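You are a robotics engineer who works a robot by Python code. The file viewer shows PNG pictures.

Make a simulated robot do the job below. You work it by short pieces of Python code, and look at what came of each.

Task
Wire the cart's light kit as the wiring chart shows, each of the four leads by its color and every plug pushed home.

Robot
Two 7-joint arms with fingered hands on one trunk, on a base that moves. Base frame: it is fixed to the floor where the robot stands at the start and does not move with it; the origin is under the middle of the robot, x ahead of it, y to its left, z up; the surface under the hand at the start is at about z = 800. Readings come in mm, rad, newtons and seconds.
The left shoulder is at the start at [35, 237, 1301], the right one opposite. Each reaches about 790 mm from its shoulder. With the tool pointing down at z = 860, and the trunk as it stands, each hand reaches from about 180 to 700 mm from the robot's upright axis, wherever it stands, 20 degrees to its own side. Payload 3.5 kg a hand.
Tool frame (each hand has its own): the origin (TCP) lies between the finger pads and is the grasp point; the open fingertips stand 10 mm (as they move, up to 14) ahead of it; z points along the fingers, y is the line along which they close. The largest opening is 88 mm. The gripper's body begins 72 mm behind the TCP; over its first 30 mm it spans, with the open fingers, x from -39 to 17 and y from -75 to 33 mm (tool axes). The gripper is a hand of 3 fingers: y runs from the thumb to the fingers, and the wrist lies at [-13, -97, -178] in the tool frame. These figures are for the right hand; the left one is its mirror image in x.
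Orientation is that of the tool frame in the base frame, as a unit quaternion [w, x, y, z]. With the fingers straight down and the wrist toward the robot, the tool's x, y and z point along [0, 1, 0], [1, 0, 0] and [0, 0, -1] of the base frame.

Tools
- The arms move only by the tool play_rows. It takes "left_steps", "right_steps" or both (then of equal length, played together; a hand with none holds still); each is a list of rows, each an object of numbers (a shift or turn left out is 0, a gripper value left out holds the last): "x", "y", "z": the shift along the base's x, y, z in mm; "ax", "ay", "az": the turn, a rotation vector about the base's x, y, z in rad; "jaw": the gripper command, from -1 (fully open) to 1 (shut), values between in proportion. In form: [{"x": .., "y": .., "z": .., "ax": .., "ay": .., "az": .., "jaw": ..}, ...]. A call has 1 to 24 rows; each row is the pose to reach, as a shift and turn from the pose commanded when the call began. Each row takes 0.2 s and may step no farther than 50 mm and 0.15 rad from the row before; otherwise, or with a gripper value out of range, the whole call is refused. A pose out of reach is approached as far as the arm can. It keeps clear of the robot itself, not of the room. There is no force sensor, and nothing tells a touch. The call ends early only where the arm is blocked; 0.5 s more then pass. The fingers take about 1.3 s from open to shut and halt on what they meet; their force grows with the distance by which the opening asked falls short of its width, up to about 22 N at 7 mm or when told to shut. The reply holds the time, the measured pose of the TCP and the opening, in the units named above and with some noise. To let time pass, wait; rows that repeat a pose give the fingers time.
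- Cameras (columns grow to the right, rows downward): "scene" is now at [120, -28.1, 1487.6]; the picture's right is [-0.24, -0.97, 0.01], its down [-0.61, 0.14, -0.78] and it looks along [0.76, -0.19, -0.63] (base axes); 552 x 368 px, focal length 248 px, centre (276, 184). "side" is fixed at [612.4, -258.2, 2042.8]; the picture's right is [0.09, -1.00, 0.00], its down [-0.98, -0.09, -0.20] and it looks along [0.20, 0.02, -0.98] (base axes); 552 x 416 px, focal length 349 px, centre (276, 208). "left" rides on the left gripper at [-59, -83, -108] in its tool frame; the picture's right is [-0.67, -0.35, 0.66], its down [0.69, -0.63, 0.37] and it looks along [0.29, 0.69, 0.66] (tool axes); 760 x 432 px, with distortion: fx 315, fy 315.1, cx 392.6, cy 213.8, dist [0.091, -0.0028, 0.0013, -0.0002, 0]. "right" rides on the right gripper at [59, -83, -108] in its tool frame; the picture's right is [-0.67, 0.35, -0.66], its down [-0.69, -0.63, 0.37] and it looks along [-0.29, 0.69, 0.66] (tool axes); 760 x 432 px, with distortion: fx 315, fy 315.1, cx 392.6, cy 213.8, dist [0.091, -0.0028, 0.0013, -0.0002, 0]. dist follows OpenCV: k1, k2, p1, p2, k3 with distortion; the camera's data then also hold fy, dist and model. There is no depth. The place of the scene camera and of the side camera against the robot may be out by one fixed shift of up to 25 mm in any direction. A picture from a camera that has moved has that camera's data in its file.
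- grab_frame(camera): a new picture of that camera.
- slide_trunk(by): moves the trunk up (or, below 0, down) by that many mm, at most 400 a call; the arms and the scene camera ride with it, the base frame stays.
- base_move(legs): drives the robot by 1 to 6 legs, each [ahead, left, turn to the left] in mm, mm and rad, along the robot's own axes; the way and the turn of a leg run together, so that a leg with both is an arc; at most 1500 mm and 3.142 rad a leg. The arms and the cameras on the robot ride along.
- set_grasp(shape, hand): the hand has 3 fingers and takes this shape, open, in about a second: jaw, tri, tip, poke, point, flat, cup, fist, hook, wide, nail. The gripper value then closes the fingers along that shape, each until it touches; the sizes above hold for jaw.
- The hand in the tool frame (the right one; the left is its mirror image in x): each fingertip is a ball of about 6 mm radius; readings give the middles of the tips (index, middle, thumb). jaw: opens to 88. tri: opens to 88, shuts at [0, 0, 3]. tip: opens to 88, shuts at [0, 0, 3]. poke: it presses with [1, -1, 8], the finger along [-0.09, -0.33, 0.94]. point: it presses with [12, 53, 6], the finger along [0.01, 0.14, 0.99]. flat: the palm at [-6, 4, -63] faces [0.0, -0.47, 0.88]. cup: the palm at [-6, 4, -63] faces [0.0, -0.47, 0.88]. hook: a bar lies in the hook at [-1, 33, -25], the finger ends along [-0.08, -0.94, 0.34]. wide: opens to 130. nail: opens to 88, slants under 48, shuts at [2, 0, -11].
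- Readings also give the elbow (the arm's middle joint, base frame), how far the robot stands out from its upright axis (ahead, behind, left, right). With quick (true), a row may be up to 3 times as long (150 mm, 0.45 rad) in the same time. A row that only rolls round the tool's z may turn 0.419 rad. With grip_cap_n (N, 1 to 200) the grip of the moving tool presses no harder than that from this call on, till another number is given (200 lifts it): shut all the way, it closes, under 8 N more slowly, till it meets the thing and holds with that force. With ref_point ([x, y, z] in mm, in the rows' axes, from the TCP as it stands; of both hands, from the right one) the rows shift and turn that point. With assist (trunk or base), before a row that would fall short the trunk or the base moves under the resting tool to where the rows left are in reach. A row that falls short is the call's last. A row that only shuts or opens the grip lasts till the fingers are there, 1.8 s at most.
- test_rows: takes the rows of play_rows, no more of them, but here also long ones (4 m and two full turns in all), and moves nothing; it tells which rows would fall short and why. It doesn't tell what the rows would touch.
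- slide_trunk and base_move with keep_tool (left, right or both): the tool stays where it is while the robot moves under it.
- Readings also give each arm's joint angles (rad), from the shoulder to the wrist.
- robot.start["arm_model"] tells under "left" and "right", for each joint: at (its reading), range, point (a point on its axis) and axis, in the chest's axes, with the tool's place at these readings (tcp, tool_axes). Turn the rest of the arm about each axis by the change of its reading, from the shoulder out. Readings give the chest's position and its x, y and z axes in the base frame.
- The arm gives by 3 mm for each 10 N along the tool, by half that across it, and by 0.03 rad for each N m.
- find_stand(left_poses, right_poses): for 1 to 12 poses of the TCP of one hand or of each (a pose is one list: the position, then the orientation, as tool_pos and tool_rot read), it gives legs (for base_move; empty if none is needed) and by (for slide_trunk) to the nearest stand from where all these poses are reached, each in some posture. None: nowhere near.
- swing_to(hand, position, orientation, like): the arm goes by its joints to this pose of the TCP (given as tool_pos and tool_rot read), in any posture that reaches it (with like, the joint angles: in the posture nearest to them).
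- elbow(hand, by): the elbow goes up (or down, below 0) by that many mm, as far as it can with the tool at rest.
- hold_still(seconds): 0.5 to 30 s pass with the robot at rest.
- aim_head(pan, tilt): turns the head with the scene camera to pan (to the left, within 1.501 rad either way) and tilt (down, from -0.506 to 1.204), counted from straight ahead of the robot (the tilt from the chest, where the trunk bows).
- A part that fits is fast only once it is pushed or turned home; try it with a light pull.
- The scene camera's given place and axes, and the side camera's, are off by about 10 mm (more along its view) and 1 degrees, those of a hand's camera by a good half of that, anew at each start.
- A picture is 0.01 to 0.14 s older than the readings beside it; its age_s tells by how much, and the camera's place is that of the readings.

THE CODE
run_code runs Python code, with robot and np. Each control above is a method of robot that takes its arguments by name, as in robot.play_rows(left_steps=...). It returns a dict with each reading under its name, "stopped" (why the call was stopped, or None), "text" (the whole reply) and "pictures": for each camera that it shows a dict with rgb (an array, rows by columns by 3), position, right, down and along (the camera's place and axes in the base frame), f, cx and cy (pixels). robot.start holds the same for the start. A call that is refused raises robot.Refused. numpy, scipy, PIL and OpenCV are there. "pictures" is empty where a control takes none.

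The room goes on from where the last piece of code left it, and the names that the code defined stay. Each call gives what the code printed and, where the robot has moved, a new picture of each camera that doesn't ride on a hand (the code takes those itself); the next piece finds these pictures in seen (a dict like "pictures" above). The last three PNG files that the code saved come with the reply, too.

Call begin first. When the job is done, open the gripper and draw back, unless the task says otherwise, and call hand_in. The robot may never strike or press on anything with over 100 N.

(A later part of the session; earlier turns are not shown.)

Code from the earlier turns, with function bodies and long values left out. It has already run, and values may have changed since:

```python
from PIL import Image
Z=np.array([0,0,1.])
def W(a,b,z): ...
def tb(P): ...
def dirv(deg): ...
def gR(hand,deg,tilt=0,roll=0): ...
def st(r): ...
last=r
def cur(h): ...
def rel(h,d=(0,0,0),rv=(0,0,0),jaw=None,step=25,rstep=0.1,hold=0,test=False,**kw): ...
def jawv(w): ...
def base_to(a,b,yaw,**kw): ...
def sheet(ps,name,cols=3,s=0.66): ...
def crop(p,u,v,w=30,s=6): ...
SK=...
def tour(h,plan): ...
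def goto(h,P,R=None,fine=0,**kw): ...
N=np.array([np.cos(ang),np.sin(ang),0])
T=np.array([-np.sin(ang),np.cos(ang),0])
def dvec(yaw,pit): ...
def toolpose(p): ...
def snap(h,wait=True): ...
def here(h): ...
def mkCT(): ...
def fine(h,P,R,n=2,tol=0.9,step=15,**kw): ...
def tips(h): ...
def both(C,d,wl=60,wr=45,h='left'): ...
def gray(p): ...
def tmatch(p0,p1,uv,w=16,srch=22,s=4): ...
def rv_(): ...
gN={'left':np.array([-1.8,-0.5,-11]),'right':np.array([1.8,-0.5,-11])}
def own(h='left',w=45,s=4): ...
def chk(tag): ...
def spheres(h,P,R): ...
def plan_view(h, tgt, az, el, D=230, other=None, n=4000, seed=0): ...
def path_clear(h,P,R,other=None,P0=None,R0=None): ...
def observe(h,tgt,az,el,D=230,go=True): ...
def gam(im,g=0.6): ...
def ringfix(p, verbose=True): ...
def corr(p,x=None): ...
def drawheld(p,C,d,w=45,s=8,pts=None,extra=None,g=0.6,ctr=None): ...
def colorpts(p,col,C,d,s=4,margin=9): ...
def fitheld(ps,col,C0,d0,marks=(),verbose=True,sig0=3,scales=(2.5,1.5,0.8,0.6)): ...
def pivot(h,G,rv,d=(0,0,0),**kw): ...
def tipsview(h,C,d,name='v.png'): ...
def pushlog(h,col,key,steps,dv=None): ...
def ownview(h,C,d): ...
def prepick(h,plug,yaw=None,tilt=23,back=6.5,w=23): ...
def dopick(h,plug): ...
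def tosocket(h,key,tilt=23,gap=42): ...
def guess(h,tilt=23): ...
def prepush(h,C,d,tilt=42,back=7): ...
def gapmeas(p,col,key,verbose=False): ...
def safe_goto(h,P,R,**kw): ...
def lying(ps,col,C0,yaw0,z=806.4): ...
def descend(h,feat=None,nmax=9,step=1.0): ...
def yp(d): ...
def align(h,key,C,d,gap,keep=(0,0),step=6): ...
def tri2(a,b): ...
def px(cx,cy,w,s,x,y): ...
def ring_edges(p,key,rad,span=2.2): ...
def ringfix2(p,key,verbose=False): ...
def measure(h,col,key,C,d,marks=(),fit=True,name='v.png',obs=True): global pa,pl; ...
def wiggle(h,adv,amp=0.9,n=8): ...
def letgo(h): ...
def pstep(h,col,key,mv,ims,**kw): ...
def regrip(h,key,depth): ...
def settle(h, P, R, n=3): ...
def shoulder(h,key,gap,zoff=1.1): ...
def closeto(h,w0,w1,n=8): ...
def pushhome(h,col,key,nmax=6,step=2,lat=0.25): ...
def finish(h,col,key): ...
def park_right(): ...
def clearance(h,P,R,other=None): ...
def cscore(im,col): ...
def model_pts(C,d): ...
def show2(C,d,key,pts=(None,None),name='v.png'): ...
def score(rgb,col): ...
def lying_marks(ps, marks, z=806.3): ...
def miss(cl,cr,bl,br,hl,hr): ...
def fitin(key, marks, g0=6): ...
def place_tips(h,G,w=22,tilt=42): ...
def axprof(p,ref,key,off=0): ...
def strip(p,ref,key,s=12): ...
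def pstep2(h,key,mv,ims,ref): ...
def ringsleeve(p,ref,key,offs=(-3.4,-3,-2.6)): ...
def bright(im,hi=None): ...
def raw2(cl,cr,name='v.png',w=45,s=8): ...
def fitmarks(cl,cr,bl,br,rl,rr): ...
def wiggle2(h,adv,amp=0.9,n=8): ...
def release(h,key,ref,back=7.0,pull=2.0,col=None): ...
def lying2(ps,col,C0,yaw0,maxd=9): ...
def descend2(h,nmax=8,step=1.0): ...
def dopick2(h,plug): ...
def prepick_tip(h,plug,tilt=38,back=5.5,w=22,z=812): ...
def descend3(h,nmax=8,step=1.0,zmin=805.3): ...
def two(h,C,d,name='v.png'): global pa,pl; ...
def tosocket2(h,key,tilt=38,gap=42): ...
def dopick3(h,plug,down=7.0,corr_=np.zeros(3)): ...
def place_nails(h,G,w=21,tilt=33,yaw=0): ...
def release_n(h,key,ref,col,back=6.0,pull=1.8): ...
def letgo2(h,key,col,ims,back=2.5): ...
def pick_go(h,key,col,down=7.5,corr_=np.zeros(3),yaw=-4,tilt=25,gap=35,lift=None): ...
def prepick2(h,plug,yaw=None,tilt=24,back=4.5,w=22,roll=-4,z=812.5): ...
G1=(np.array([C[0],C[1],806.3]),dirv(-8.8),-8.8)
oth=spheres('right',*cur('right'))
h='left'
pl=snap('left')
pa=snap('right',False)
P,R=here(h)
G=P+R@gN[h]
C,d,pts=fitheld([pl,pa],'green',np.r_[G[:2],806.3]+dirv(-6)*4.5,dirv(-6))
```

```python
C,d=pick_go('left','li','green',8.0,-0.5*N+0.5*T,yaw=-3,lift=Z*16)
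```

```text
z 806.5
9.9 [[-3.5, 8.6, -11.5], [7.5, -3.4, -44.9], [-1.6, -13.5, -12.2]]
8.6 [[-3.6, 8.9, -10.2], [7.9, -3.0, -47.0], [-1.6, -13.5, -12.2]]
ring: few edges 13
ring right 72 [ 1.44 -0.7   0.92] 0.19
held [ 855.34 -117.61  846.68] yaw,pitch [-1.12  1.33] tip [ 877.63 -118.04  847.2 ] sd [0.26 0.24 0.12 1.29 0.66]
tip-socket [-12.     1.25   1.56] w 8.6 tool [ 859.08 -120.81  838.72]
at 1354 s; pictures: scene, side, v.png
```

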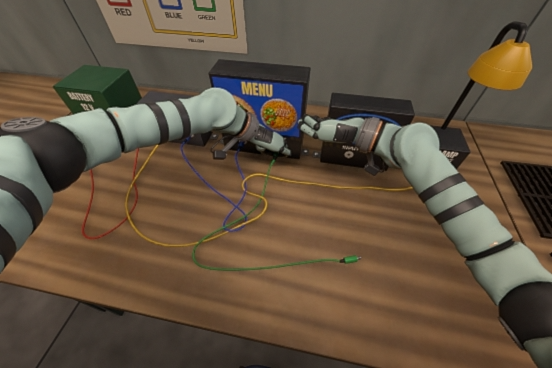

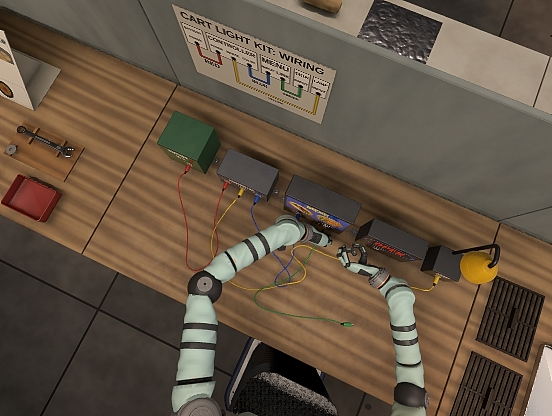

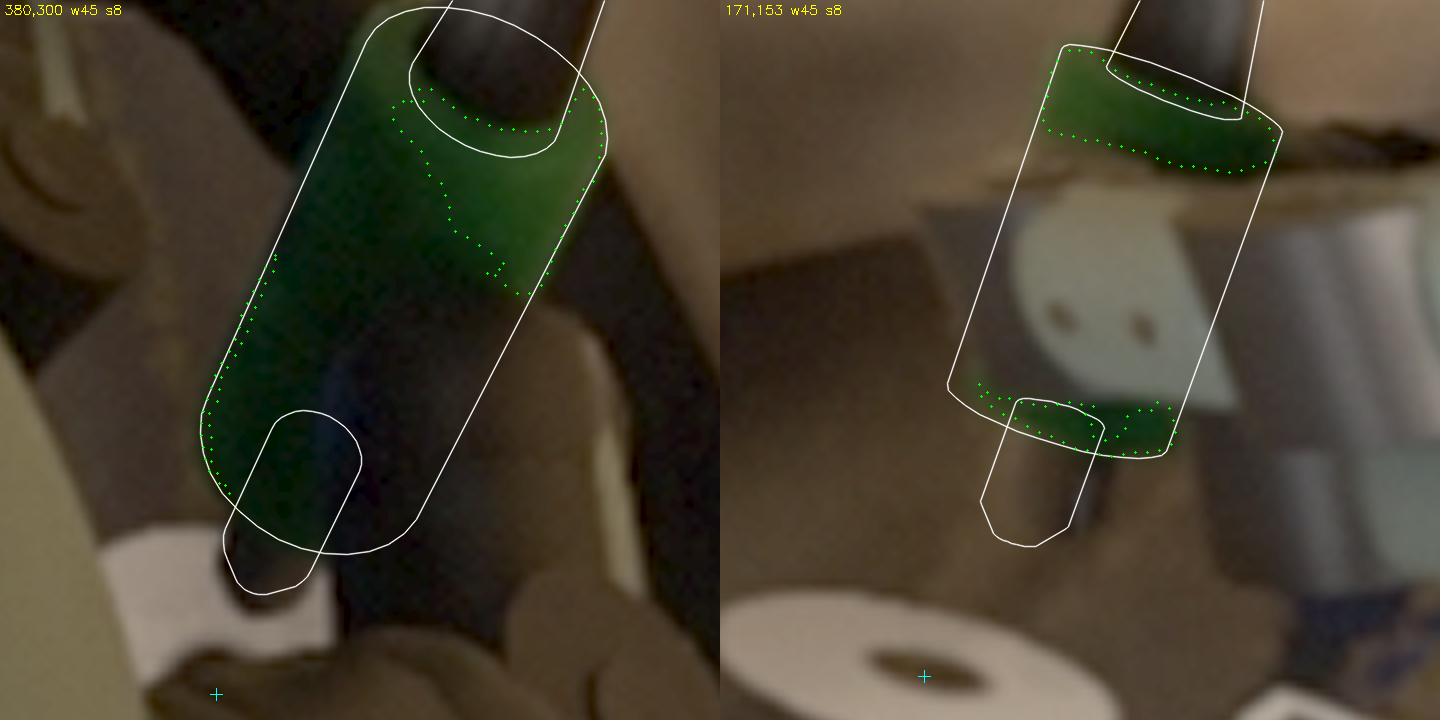

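```python
mv=9.3*N-1.6*T-2.4*Z
rel('left',mv,step=3.5,hold=1);C=C+mv
pl=snap('left',False);pa=ringfix2(snap('right',False),'li');raw2((378,308),(164,170))
print(last['left_grip_width'],tb(toolpose(pl)[0]))
```

```text
8.6 [ 869.3  -122.72  834.76]
at 1355 s; pictures: scene, side, v.png
```

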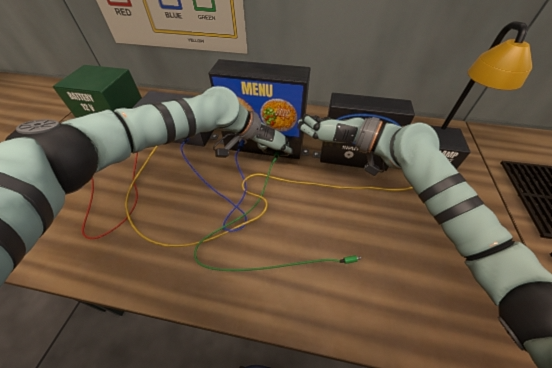

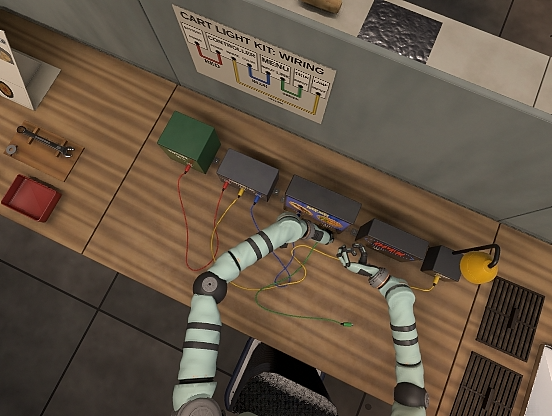

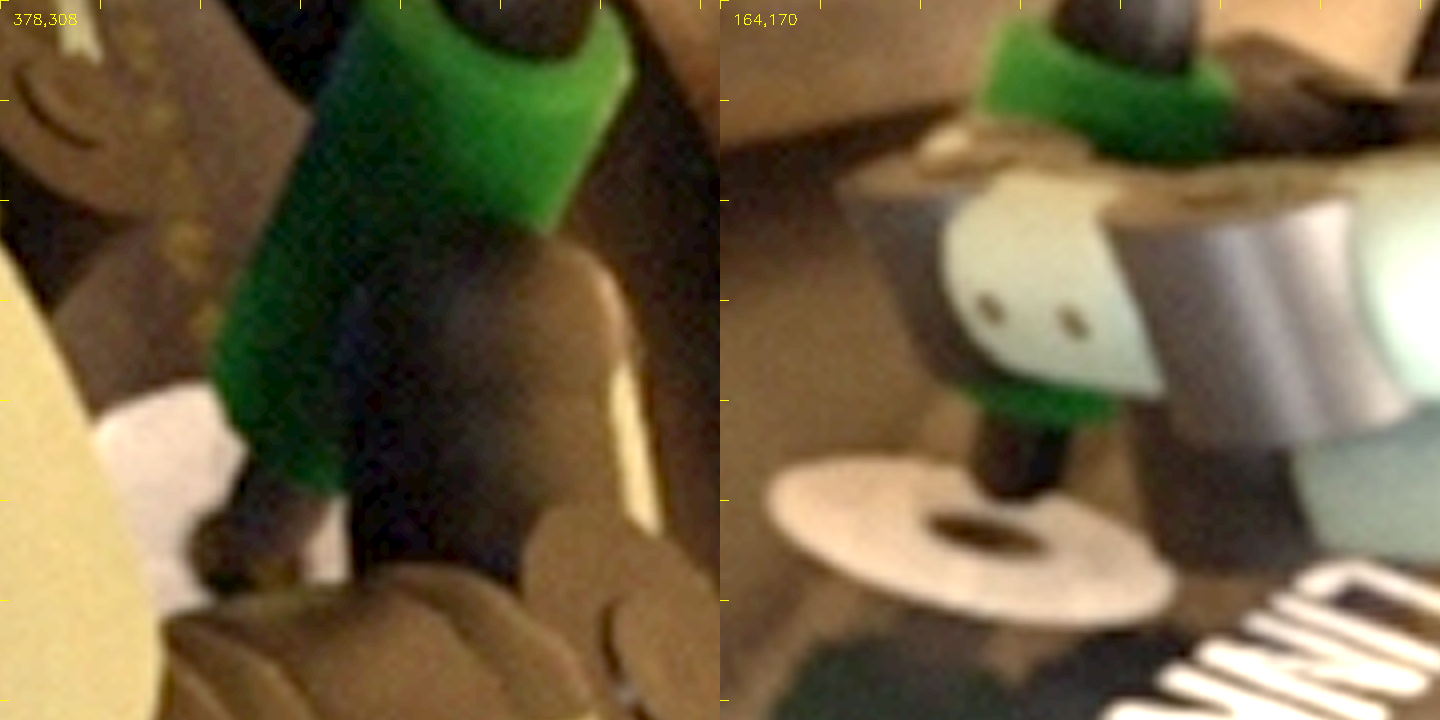

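```python
m=miss((378,308),(164,170),(272,512),(1016,468),(246,558),(985,535))
mv=1.5*N-T*m[1]*0.8-Z*m[2]*0.9
rel('left',mv,step=1.5);rel('left',(-m[0]-2.5+2.0)*N,step=1.3,hold=1)
pl=snap('left',False);pa=ringfix2(snap('right',False),'li');raw2((378,308),(164,170))
print(last['left_grip_width'],tb(toolpose(pl)[0]))
```

```text
miss [-5.18  1.05  0.13] [0.11 0.11] [0.36 0.36]
8.5 [ 874.04 -123.09  835.58]
at 1357 s; pictures: scene, side, v.png
```

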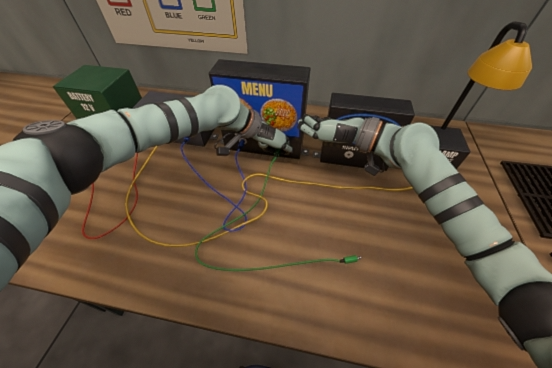

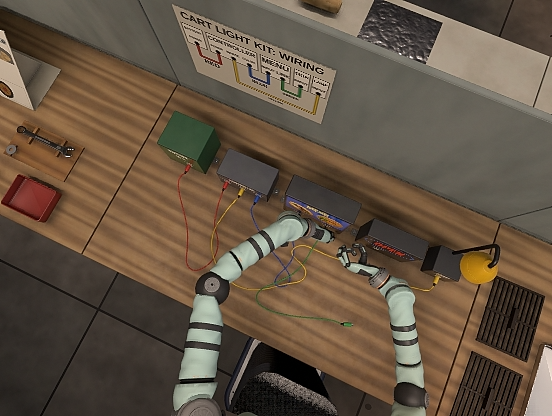

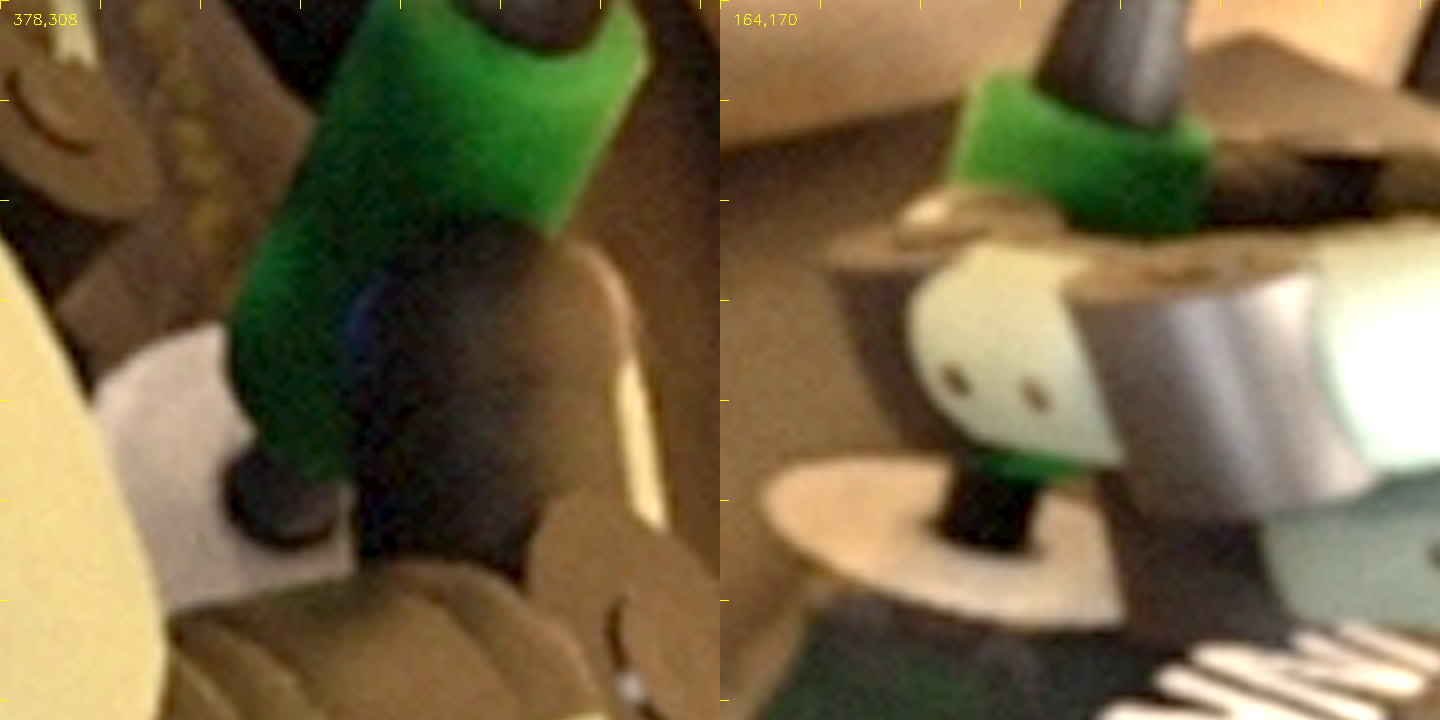

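```python
pRef=pa;ims=[]
C=SK['li']-N*20;d=N
rel('left',0.5*N+0.4*Z,jaw=1,grip_cap_n=18,hold=1)
pivot('left',C-d*1-Z*1,-T*np.radians(11),1.3*N+0.6*Z,rstep=0.04,hold=1)
pstep2('left','li',None,ims,pRef)
pstep2('left','li',2.5*N+0.2*T+0.3*Z,ims,pRef)
wiggle('left',2.0,amp=0.7)
pstep2('left','li',None,ims,pRef)
Image.fromarray(bright(np.vstack(ims))).save('v.png');print(last['left_joint angles'])
```

```text
tool [ 878.18 -124.09  836.65] w 6.6 [-2.7  8.5 -9.9] [ -4.4 -12.4 -10.6]
tool [ 879.21 -124.62  837.55] w 6.8 [ -3.2   8.  -11. ] [ -4.2 -12.3 -12.2]
tool [ 880.6  -124.46  836.67] w 7.5 [ -3.2   8.  -11. ] [ -4.2 -12.3 -12.2]
[1.236, 0.744, -1.23, 1.107, 2.194, -0.613, -1.503]
at 1362 s; pictures: scene, side, v.png
```

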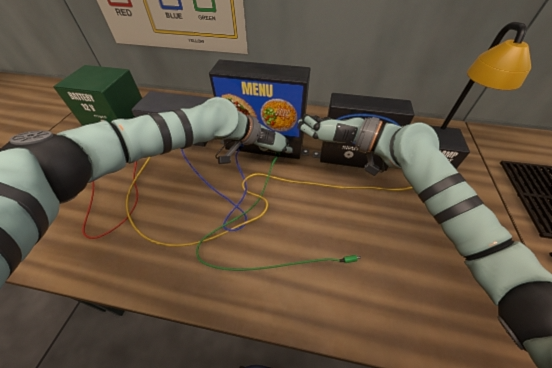

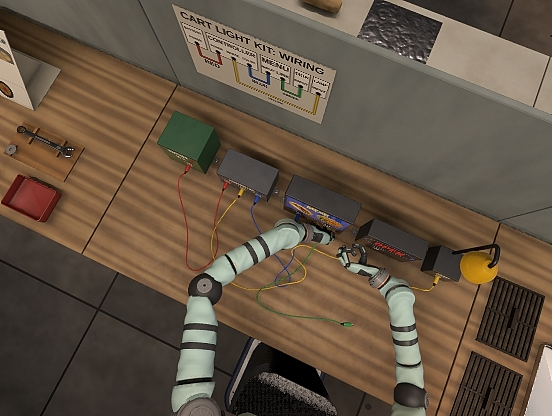

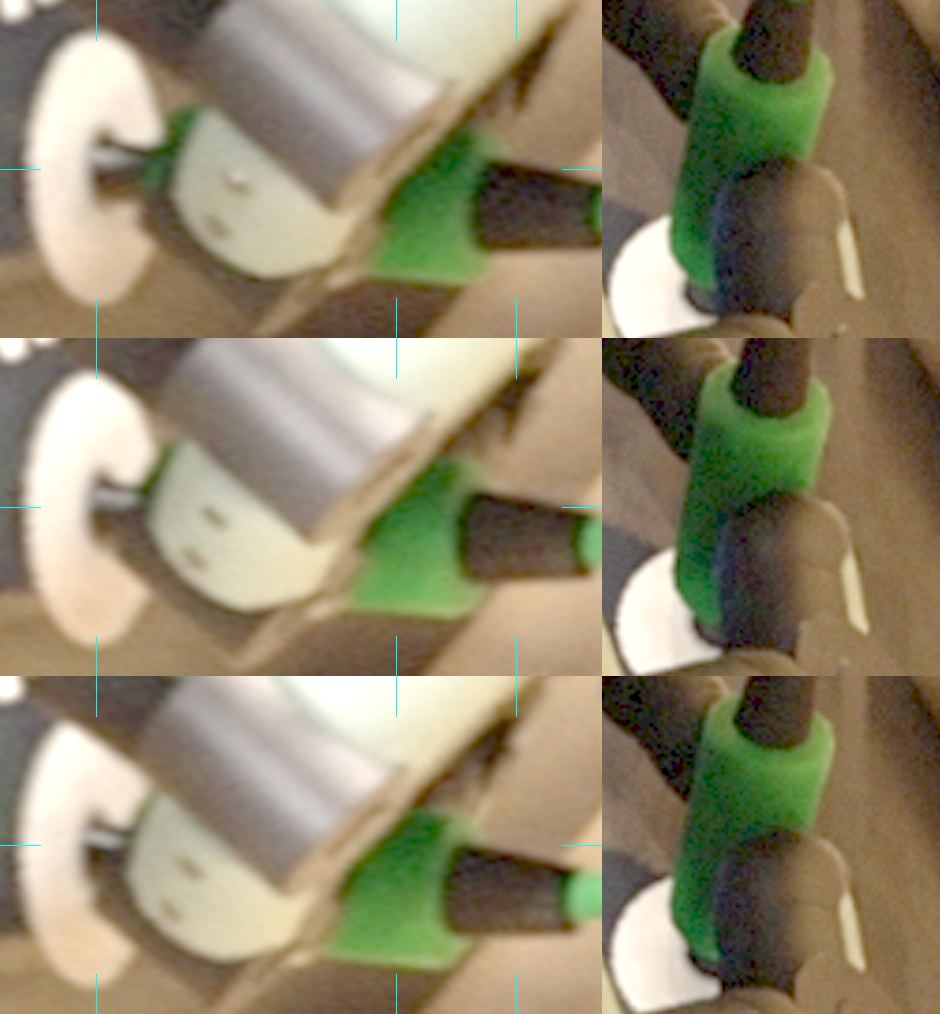

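```python
ims=[]
rel('left',1.6*Z+0.7*T+0.3*N,jaw=1,grip_cap_n=20,step=1,hold=1)
pstep2('left','li',None,ims,pRef)
wiggle('left',2.0,amp=0.7)
pstep2('left','li',None,ims,pRef)
Image.fromarray(bright(np.vstack(ims))).save('v.png')
```

```text
tool [ 881.01 -122.46  838.42] w 6.0 [ -2.7   8.  -10.1] [ -2.9 -12.8 -12. ]
tool [ 882.45 -122.74  838.59] w 6.1 [ -2.7   8.  -10.1] [ -1.8 -11.7 -12.4]
at 1365 s; pictures: scene, side, v.png
```

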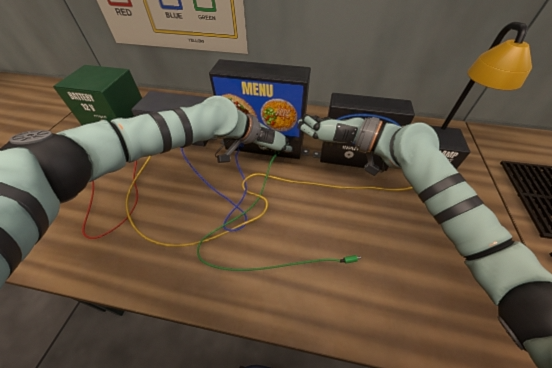

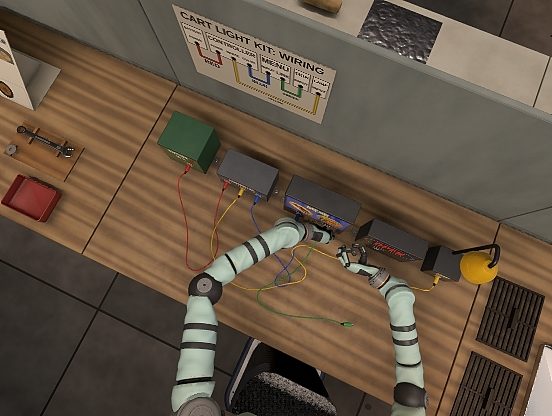

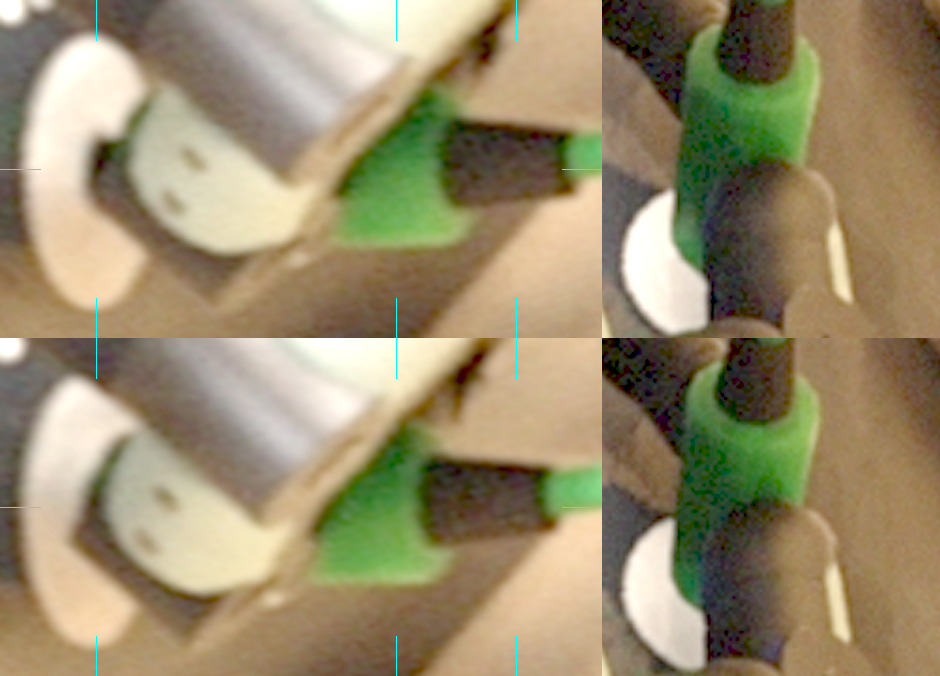

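```python
ims=[]
rel('left',-0.5*Z+0.6*N,hold=1)
wiggle('left',1.8,amp=0.6)
pstep2('left','li',None,ims,pRef)
wiggle2('left',1.5*N,0.6)
pstep2('left','li',None,ims,pRef)
Image.fromarray(bright(np.vstack(ims))).save('v.png')
```

```text
tool [ 885.01 -122.9   838.01] w 6.1 [ -2.7   8.  -10.1] [ -1.8 -11.7 -12.4]
tool [ 885.31 -122.82  837.93] w 6.2 [ -2.7   8.  -10.1] [ -1.8 -11.7 -12.4]
at 1370 s; pictures: scene, side, v.png
```

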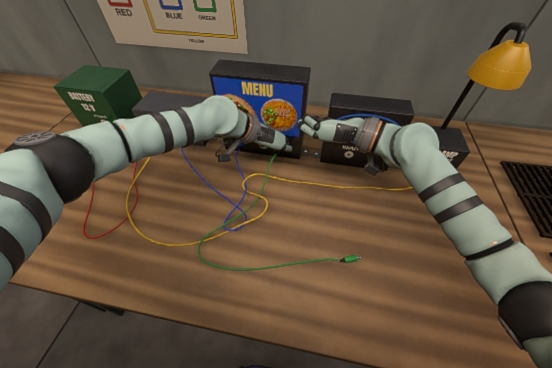

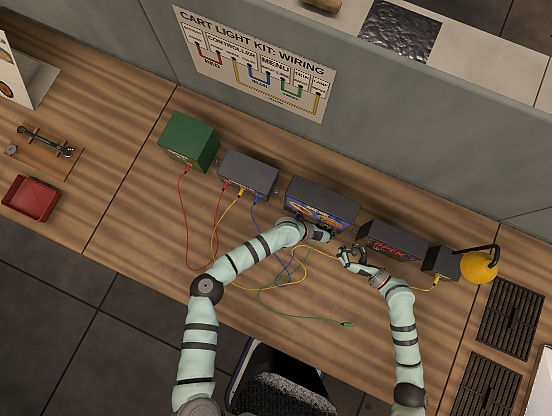

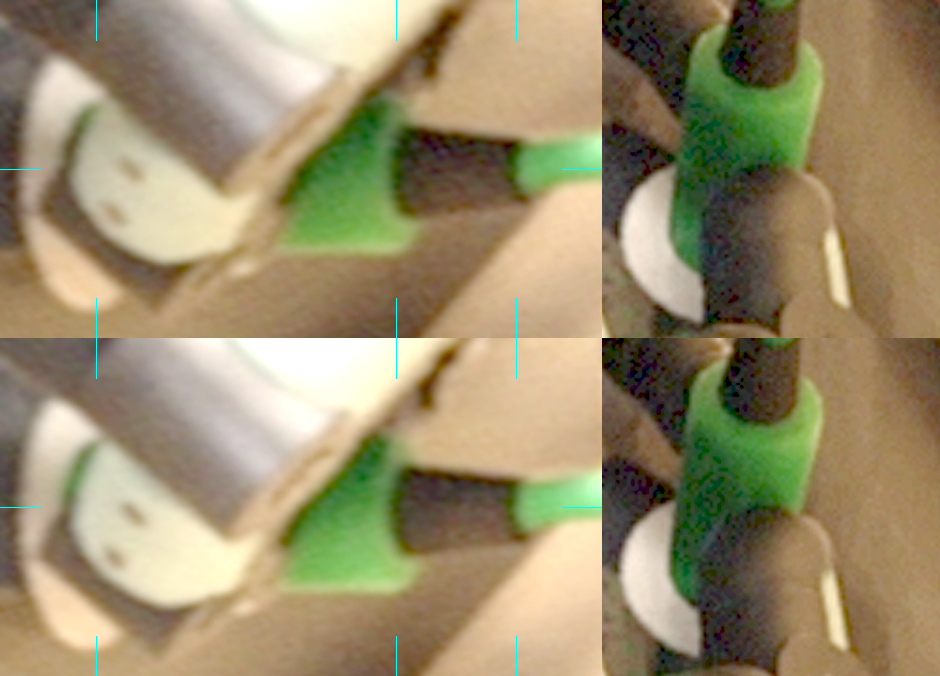

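```python
ims=[]
wiggle2('left',0.8*N,0.4)
liHome=letgo2('left','li','green',ims,back=2.8)
```

```text
ring left 40 [-1.09 -1.1  -0.17] 0.1
ring right 58 [ 2.32 -0.81  0.  ] 0.14
held [ 876.22 -118.93  845.8 ] yaw,pitch [-0.77  0.92] tip [ 898.52 -119.23  846.16] sd [0.21 0.13 0.06 0.82 0.49]
tip-socket [8.88 0.06 0.52] w 25.0 tool [ 846.89 -123.08  873.46]
[1.3 1.4 1.6 1.7 1.7]
gap 1.6000000000000005
tool [ 847.75 -122.16  872.37] w 25.0 [-1.2 18.7 -9.6] [ -0.7 -20.2 -12.2]
at 1377 s; pictures: scene, side, v0.png, v.png
```

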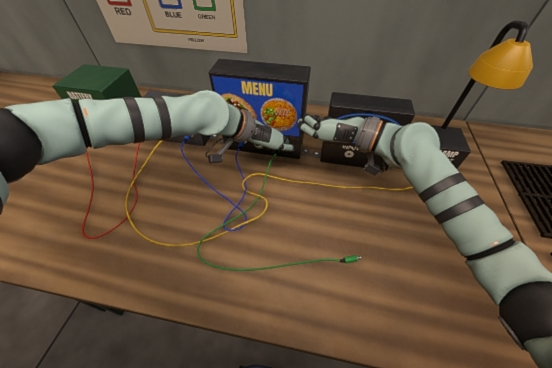

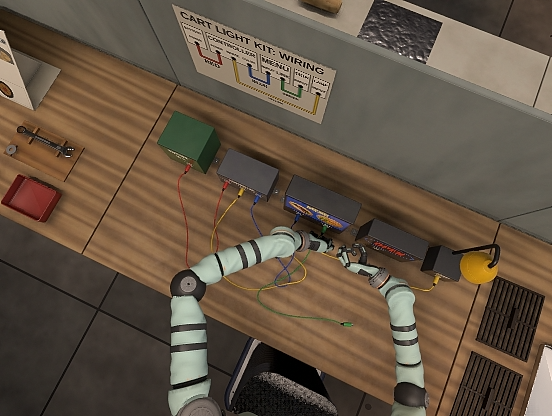

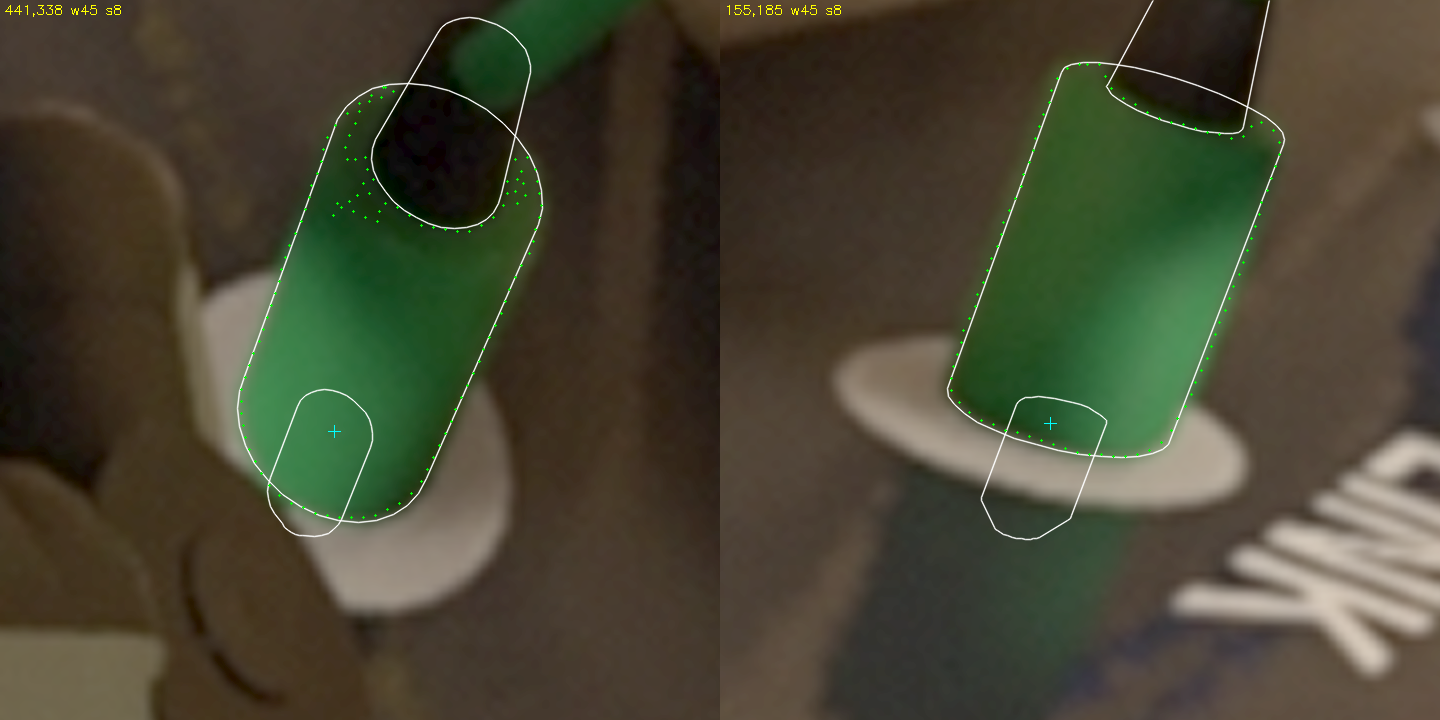

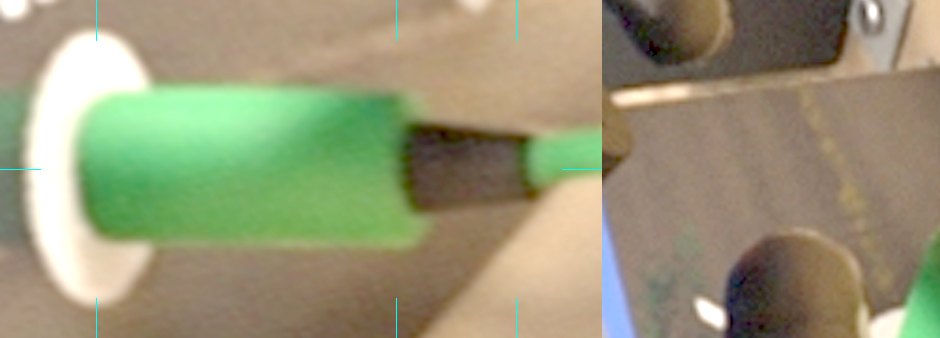

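```python
rel('left',-70*N+60*Z)
park_right()
safe_goto('left',W(700,-50,970),gR('left',15,15))
print(tb(cur('left')[0]),tb(cur('right')[0]))
Vq=tour('right',[((625,-300,890),-65,20,0),((610,-330,890),-45,20,0)])
Image.fromarray(np.hstack([gam(np.asarray(p['rgb'])) for p in Vq])).save('v0.png')
plug,img=lying2(Vq,'green',W(625,-320,806.4),-68,maxd=12)
print(tb(plug[0]),plug[2]);Image.fromarray(img).save('v.png')
```

```text
[699.59 -50.56 971.  ] [ 656.71 -432.46  977.9 ]
green 2 [ 622.18 -318.16  806.4 ] yaw,pitch [-68.46   0.  ] r,L 6.2 25 med 0.69
[ 622.18 -318.16  806.4 ] -68.4604399503839
at 1389 s; pictures: scene, side, v0.png, v.png
```

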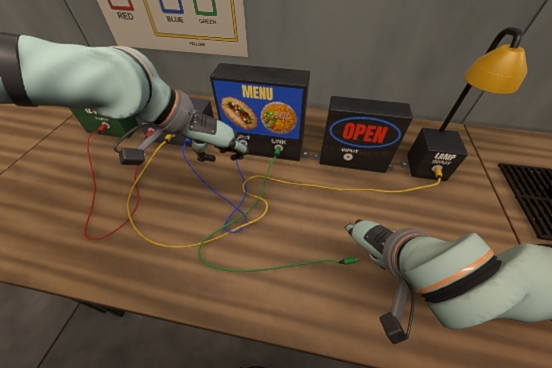

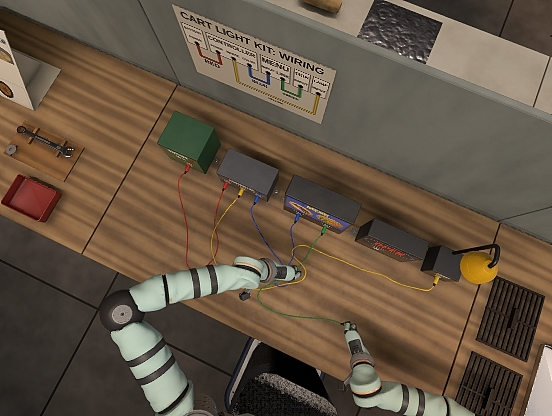

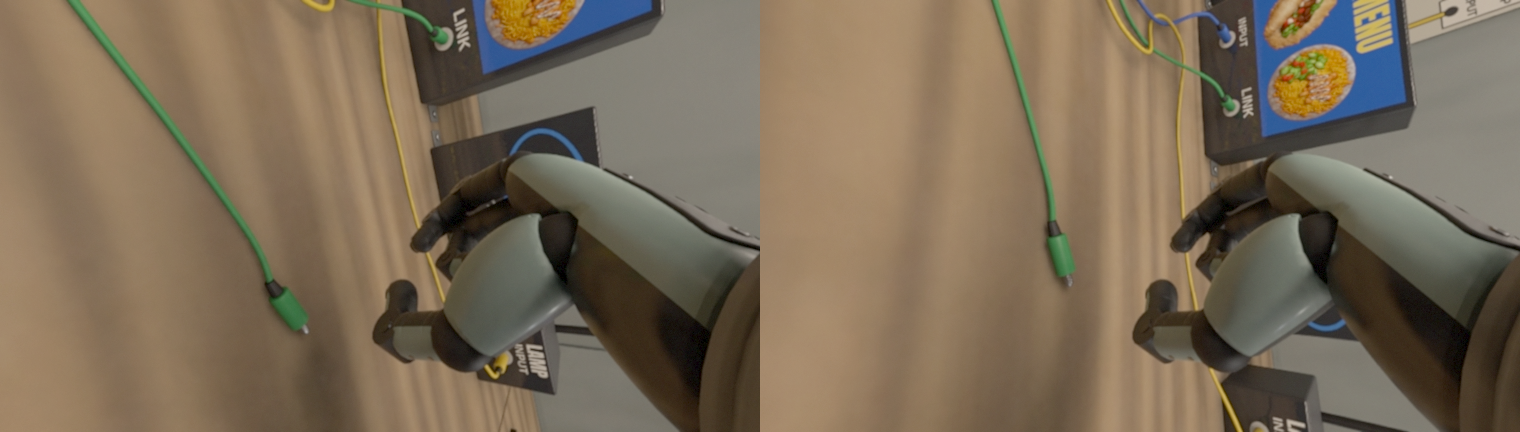

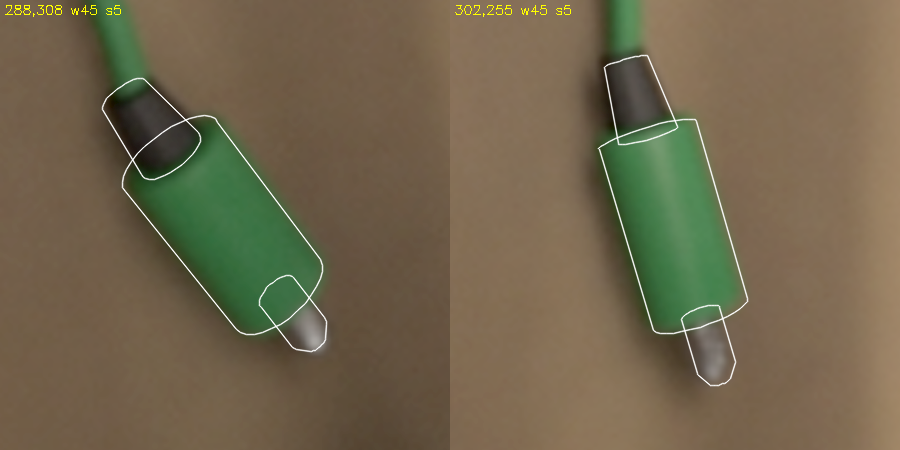

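```python
prepick2('right',plug)
```

```text
clear 6.418059383680998
errors [array([-2.28,  1.19, -0.19]), array([-1.13,  0.89,  0.48]), array([-1.9 ,  0.25,  0.91])] [array([17.09,  5.26,  0.15]), array([-16.71,  -6.67,  -0.7 ])]
at 1396 s; pictures: scene, side, v.png
```

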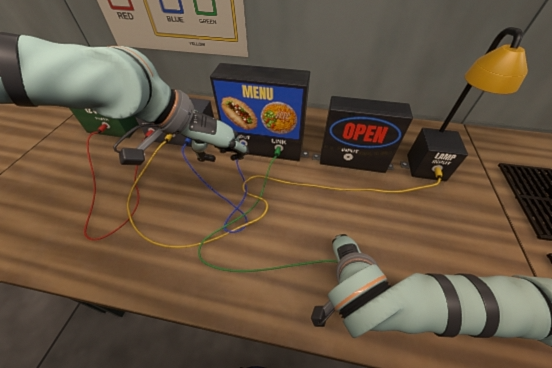

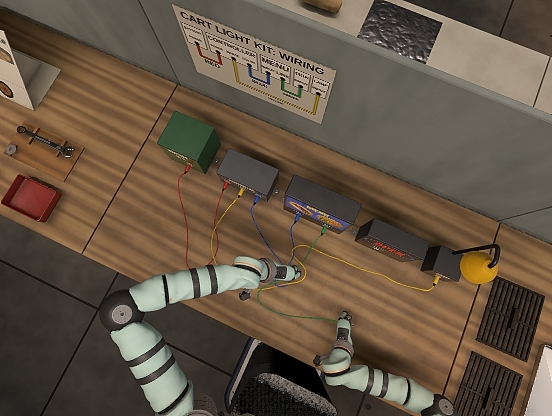

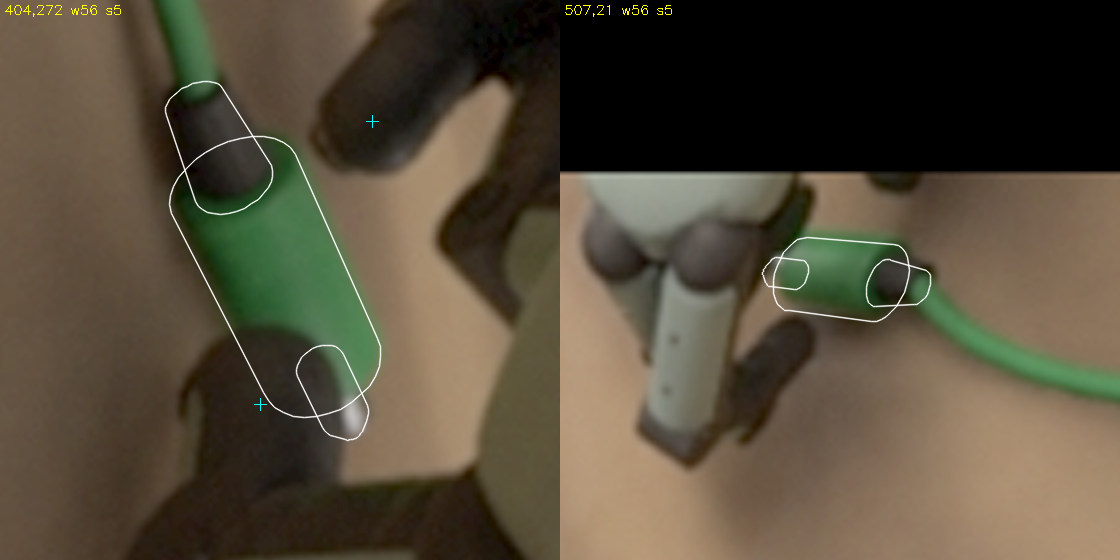

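```python
h='right'
rel(h,-Z*2,step=1.5,hold=1);rel(h,-Z*5.5,step=1.0,hold=2)
P,R=here(h);print('z',(P+R@gN[h])[2].round(1))
rel(h,jaw=1,grip_cap_n=5);rel(h,jaw=1,hold=1);print(last[h+'_grip_width'],last[h+'_fingertips'])
rel(h,Z*24,step=6,jaw=1,grip_cap_n=6);print(last[h+'_grip_width'],last[h+'_fingertips'])
p=snap(h,False);Image.fromarray(gam(crop(p,390,290,70,5))).save('v.png')
R1=gR('right',-25,24,4);R2=gR('right',-12,24,4)
print(goto(h,W(845,-345,831)-R1@gN[h],R1,test=True)[:100])
print(goto(h,W(851,-306,829)-R2@gN[h],R2,test=True)[:100])
```

```text
z 807.4
9.7 [[2.7, 7.6, -10.9], [-6.7, -3.3, -46.8], [1.7, -13.5, -12.8]]
8.2 [[3.3, 8.5, -10.1], [-6.8, -3.1, -46.1], [2.3, -12.8, -11.9]]
every row is in reach
right fingertips at the last pose, as now bent (base frame): [[691.0, -597.0, 
every row is in reach
right fingertips at the last pose, as now bent (base frame): [[707.0, -561.0,
at 1401 s; pictures: scene, side, v.png
```

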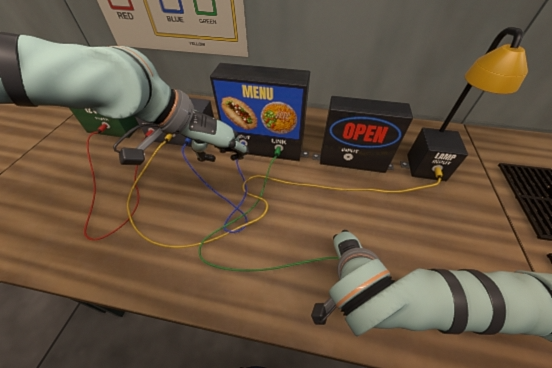

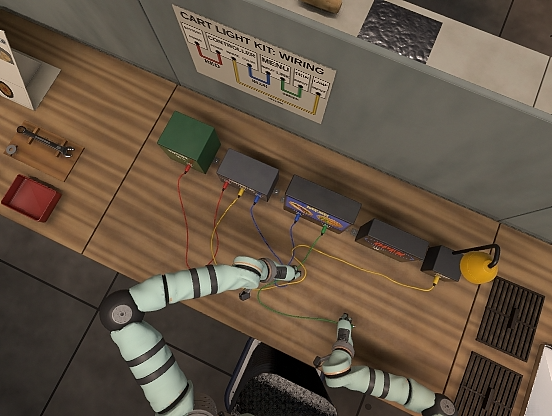

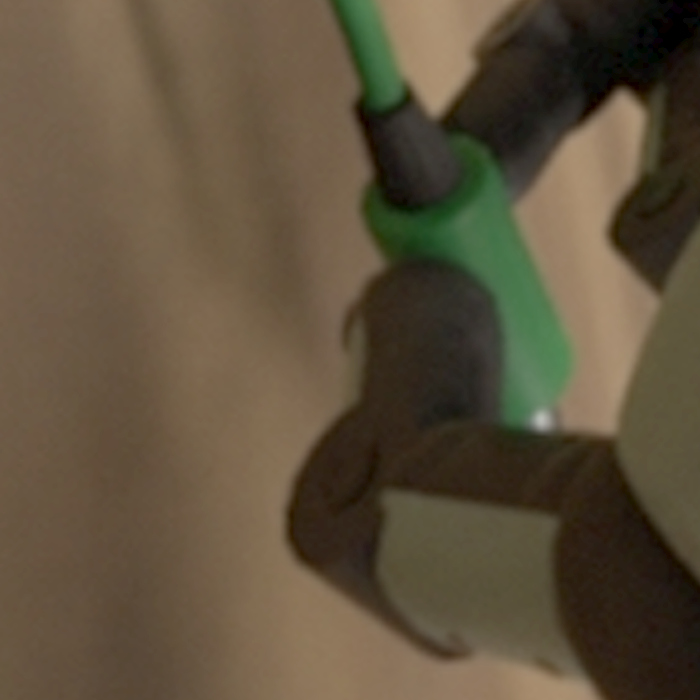

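```python
goto(h,W(838,-345,830)-R1@gN[h],R1,step=16,rstep=0.07);print(last[h+'_grip_width'])
goto(h,W(851,-306,826)-R2@gN[h],R2,step=12,rstep=0.07);print(last[h+'_grip_width'],last[h+'_fingertips'])
p=snap(h,False)
P,R=here(h);G=P+R@gN[h];print(tb(G))
rel(h,-Z*(G[2]-811),step=5,hold=1)
p2=snap(h,False);print(last[h+'_grip_width'])
Image.fromarray(np.hstack([gam(crop(q,390,290,100,3)) for q in (p,p2)])).save('v.png')
```

```text
7.6
7.6 [[3.2, 7.7, -9.9], [-7.0, -2.5, -45.0], [2.3, -12.8, -11.9]]
[ 851.56 -307.17  824.34]
7.6
at 1408 s; pictures: scene, side, v.png
```

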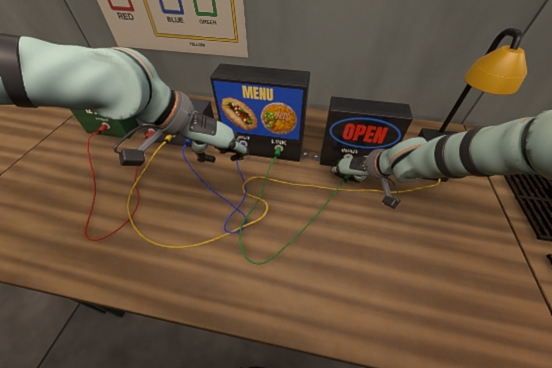

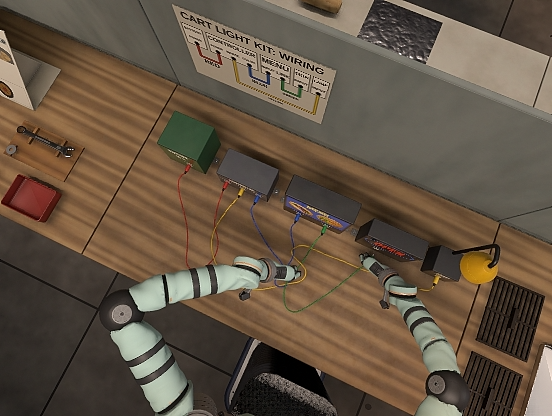

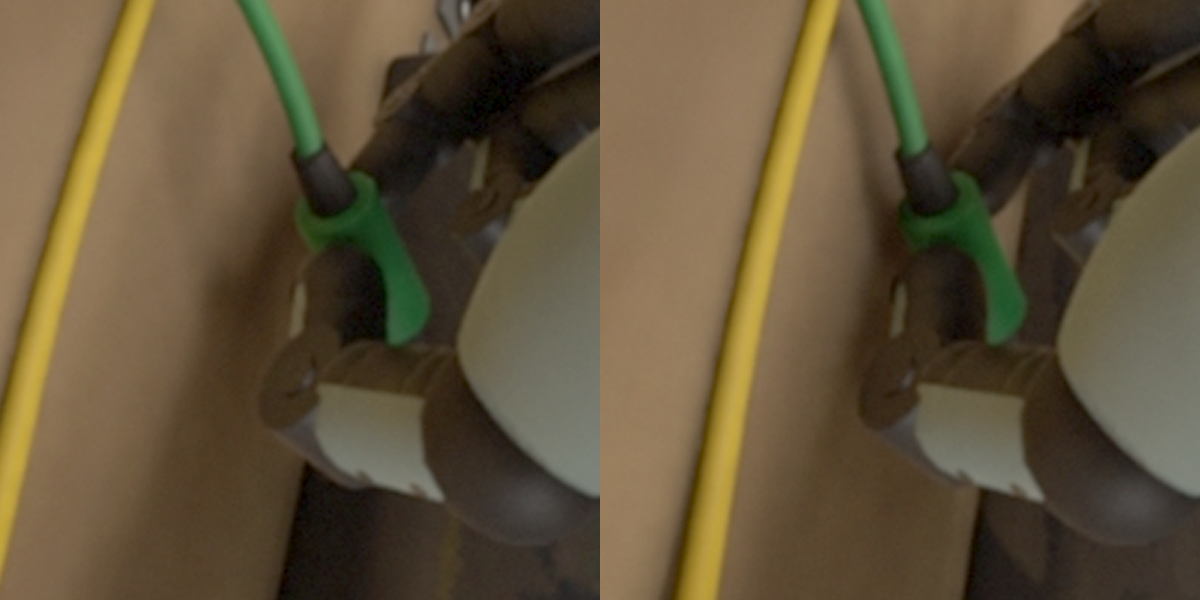

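```python
P,R=here(h);G=P+R@gN[h]
pivot(h,G,Z*np.radians(8),d=-Z*1.5,hold=1)
rel(h,jaw=jawv(20),grip_cap_n=200);rel(h,jaw=jawv(20),hold=1)
p=snap(h,False)
rel(h,Z*30-N*8,step=8);rel(h,Z*40-N*30)
p2=snap(h)
Image.fromarray(np.hstack([gam(crop(p,390,290,100,3)),gam(crop(p2,330,290,100,3))])).save('v.png')
park_right()
print(tb(cur('left')[0]),tb(cur('right')[0]))
```

```text
[699.55 -50.15 970.7 ] [ 654.27 -431.83  978.9 ]
at 1416 s; pictures: scene, side, v.png
```

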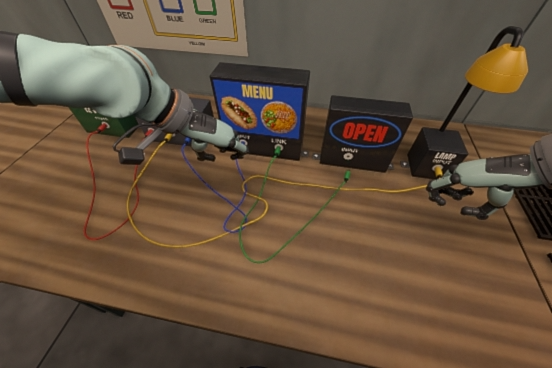

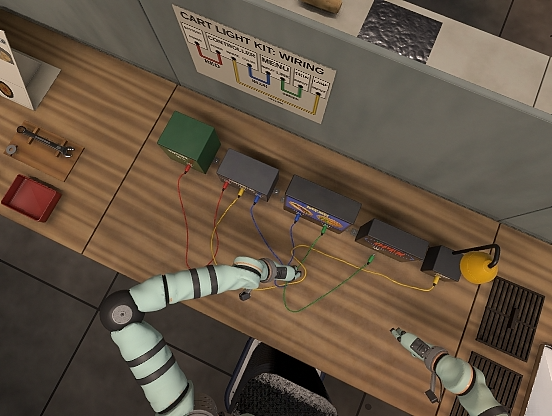

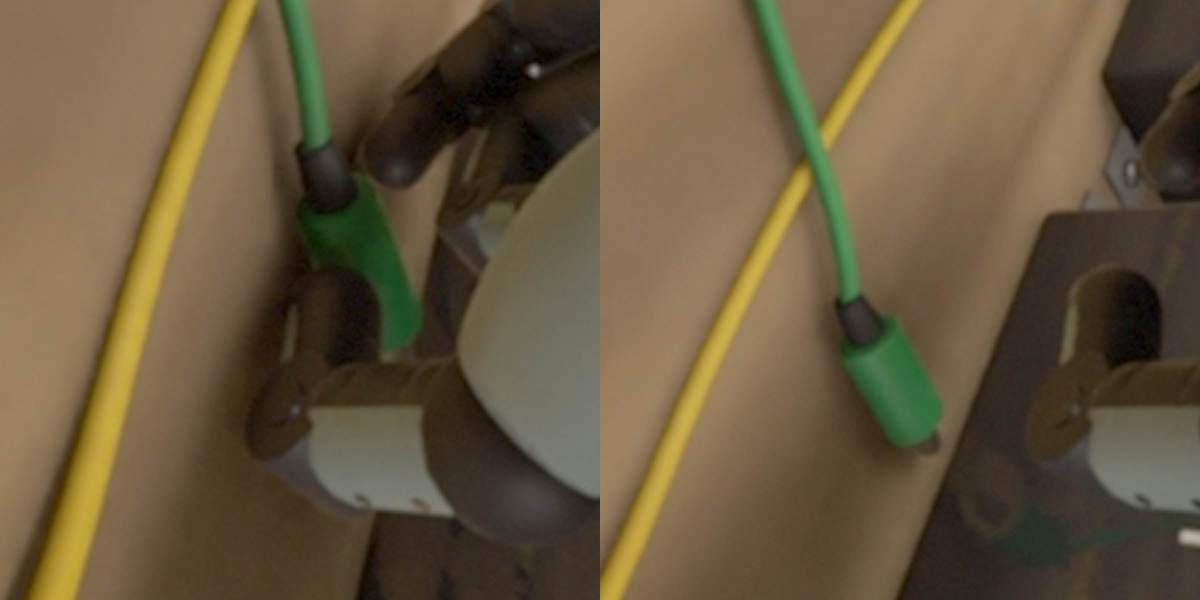

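```python
base_to(214,-425,0)
print(last['robot x, y, heading'],tb(cur('left')[0]),tb(cur('right')[0]))
b=-304
safe_goto('left',W(790,b+20,900),gR('left',3,32))
pa=observe('right',SK['sg']-N*15,22,16,230)
safe_goto('left',W(812,b,850),gR('left',3,32))
pl=ringfix2(snap('left'),'sg',True);pa=ringfix2(snap('right',False),'sg',True)
C,d,pts=fitheld([pl,pa],'green',W(855,-306,806.5),dvec(-10,0),sig0=5,scales=(4,2.5,1.5,0.8,0.6))
show2(C,d,'sg',pts)
```

```text
[63.7, -464.0, -0.336] [ 694.78 -227.86  970.3 ] [ 650.12 -608.9   979.4 ]
view [ 849.15 -378.64  972.02] px [166. 167.] clear 26 26 reach 520
ring: few edges 1
ring right 72 [ 1.37 -1.26  0.72] 0.22
held [ 856.21 -309.09  807.3 ] yaw,pitch [-9.42 -0.34] tip [ 878.21 -312.74  807.17] sd [0.11 0.11 0.08 0.74 0.46]
at 1426 s; pictures: scene, side, v.png
```

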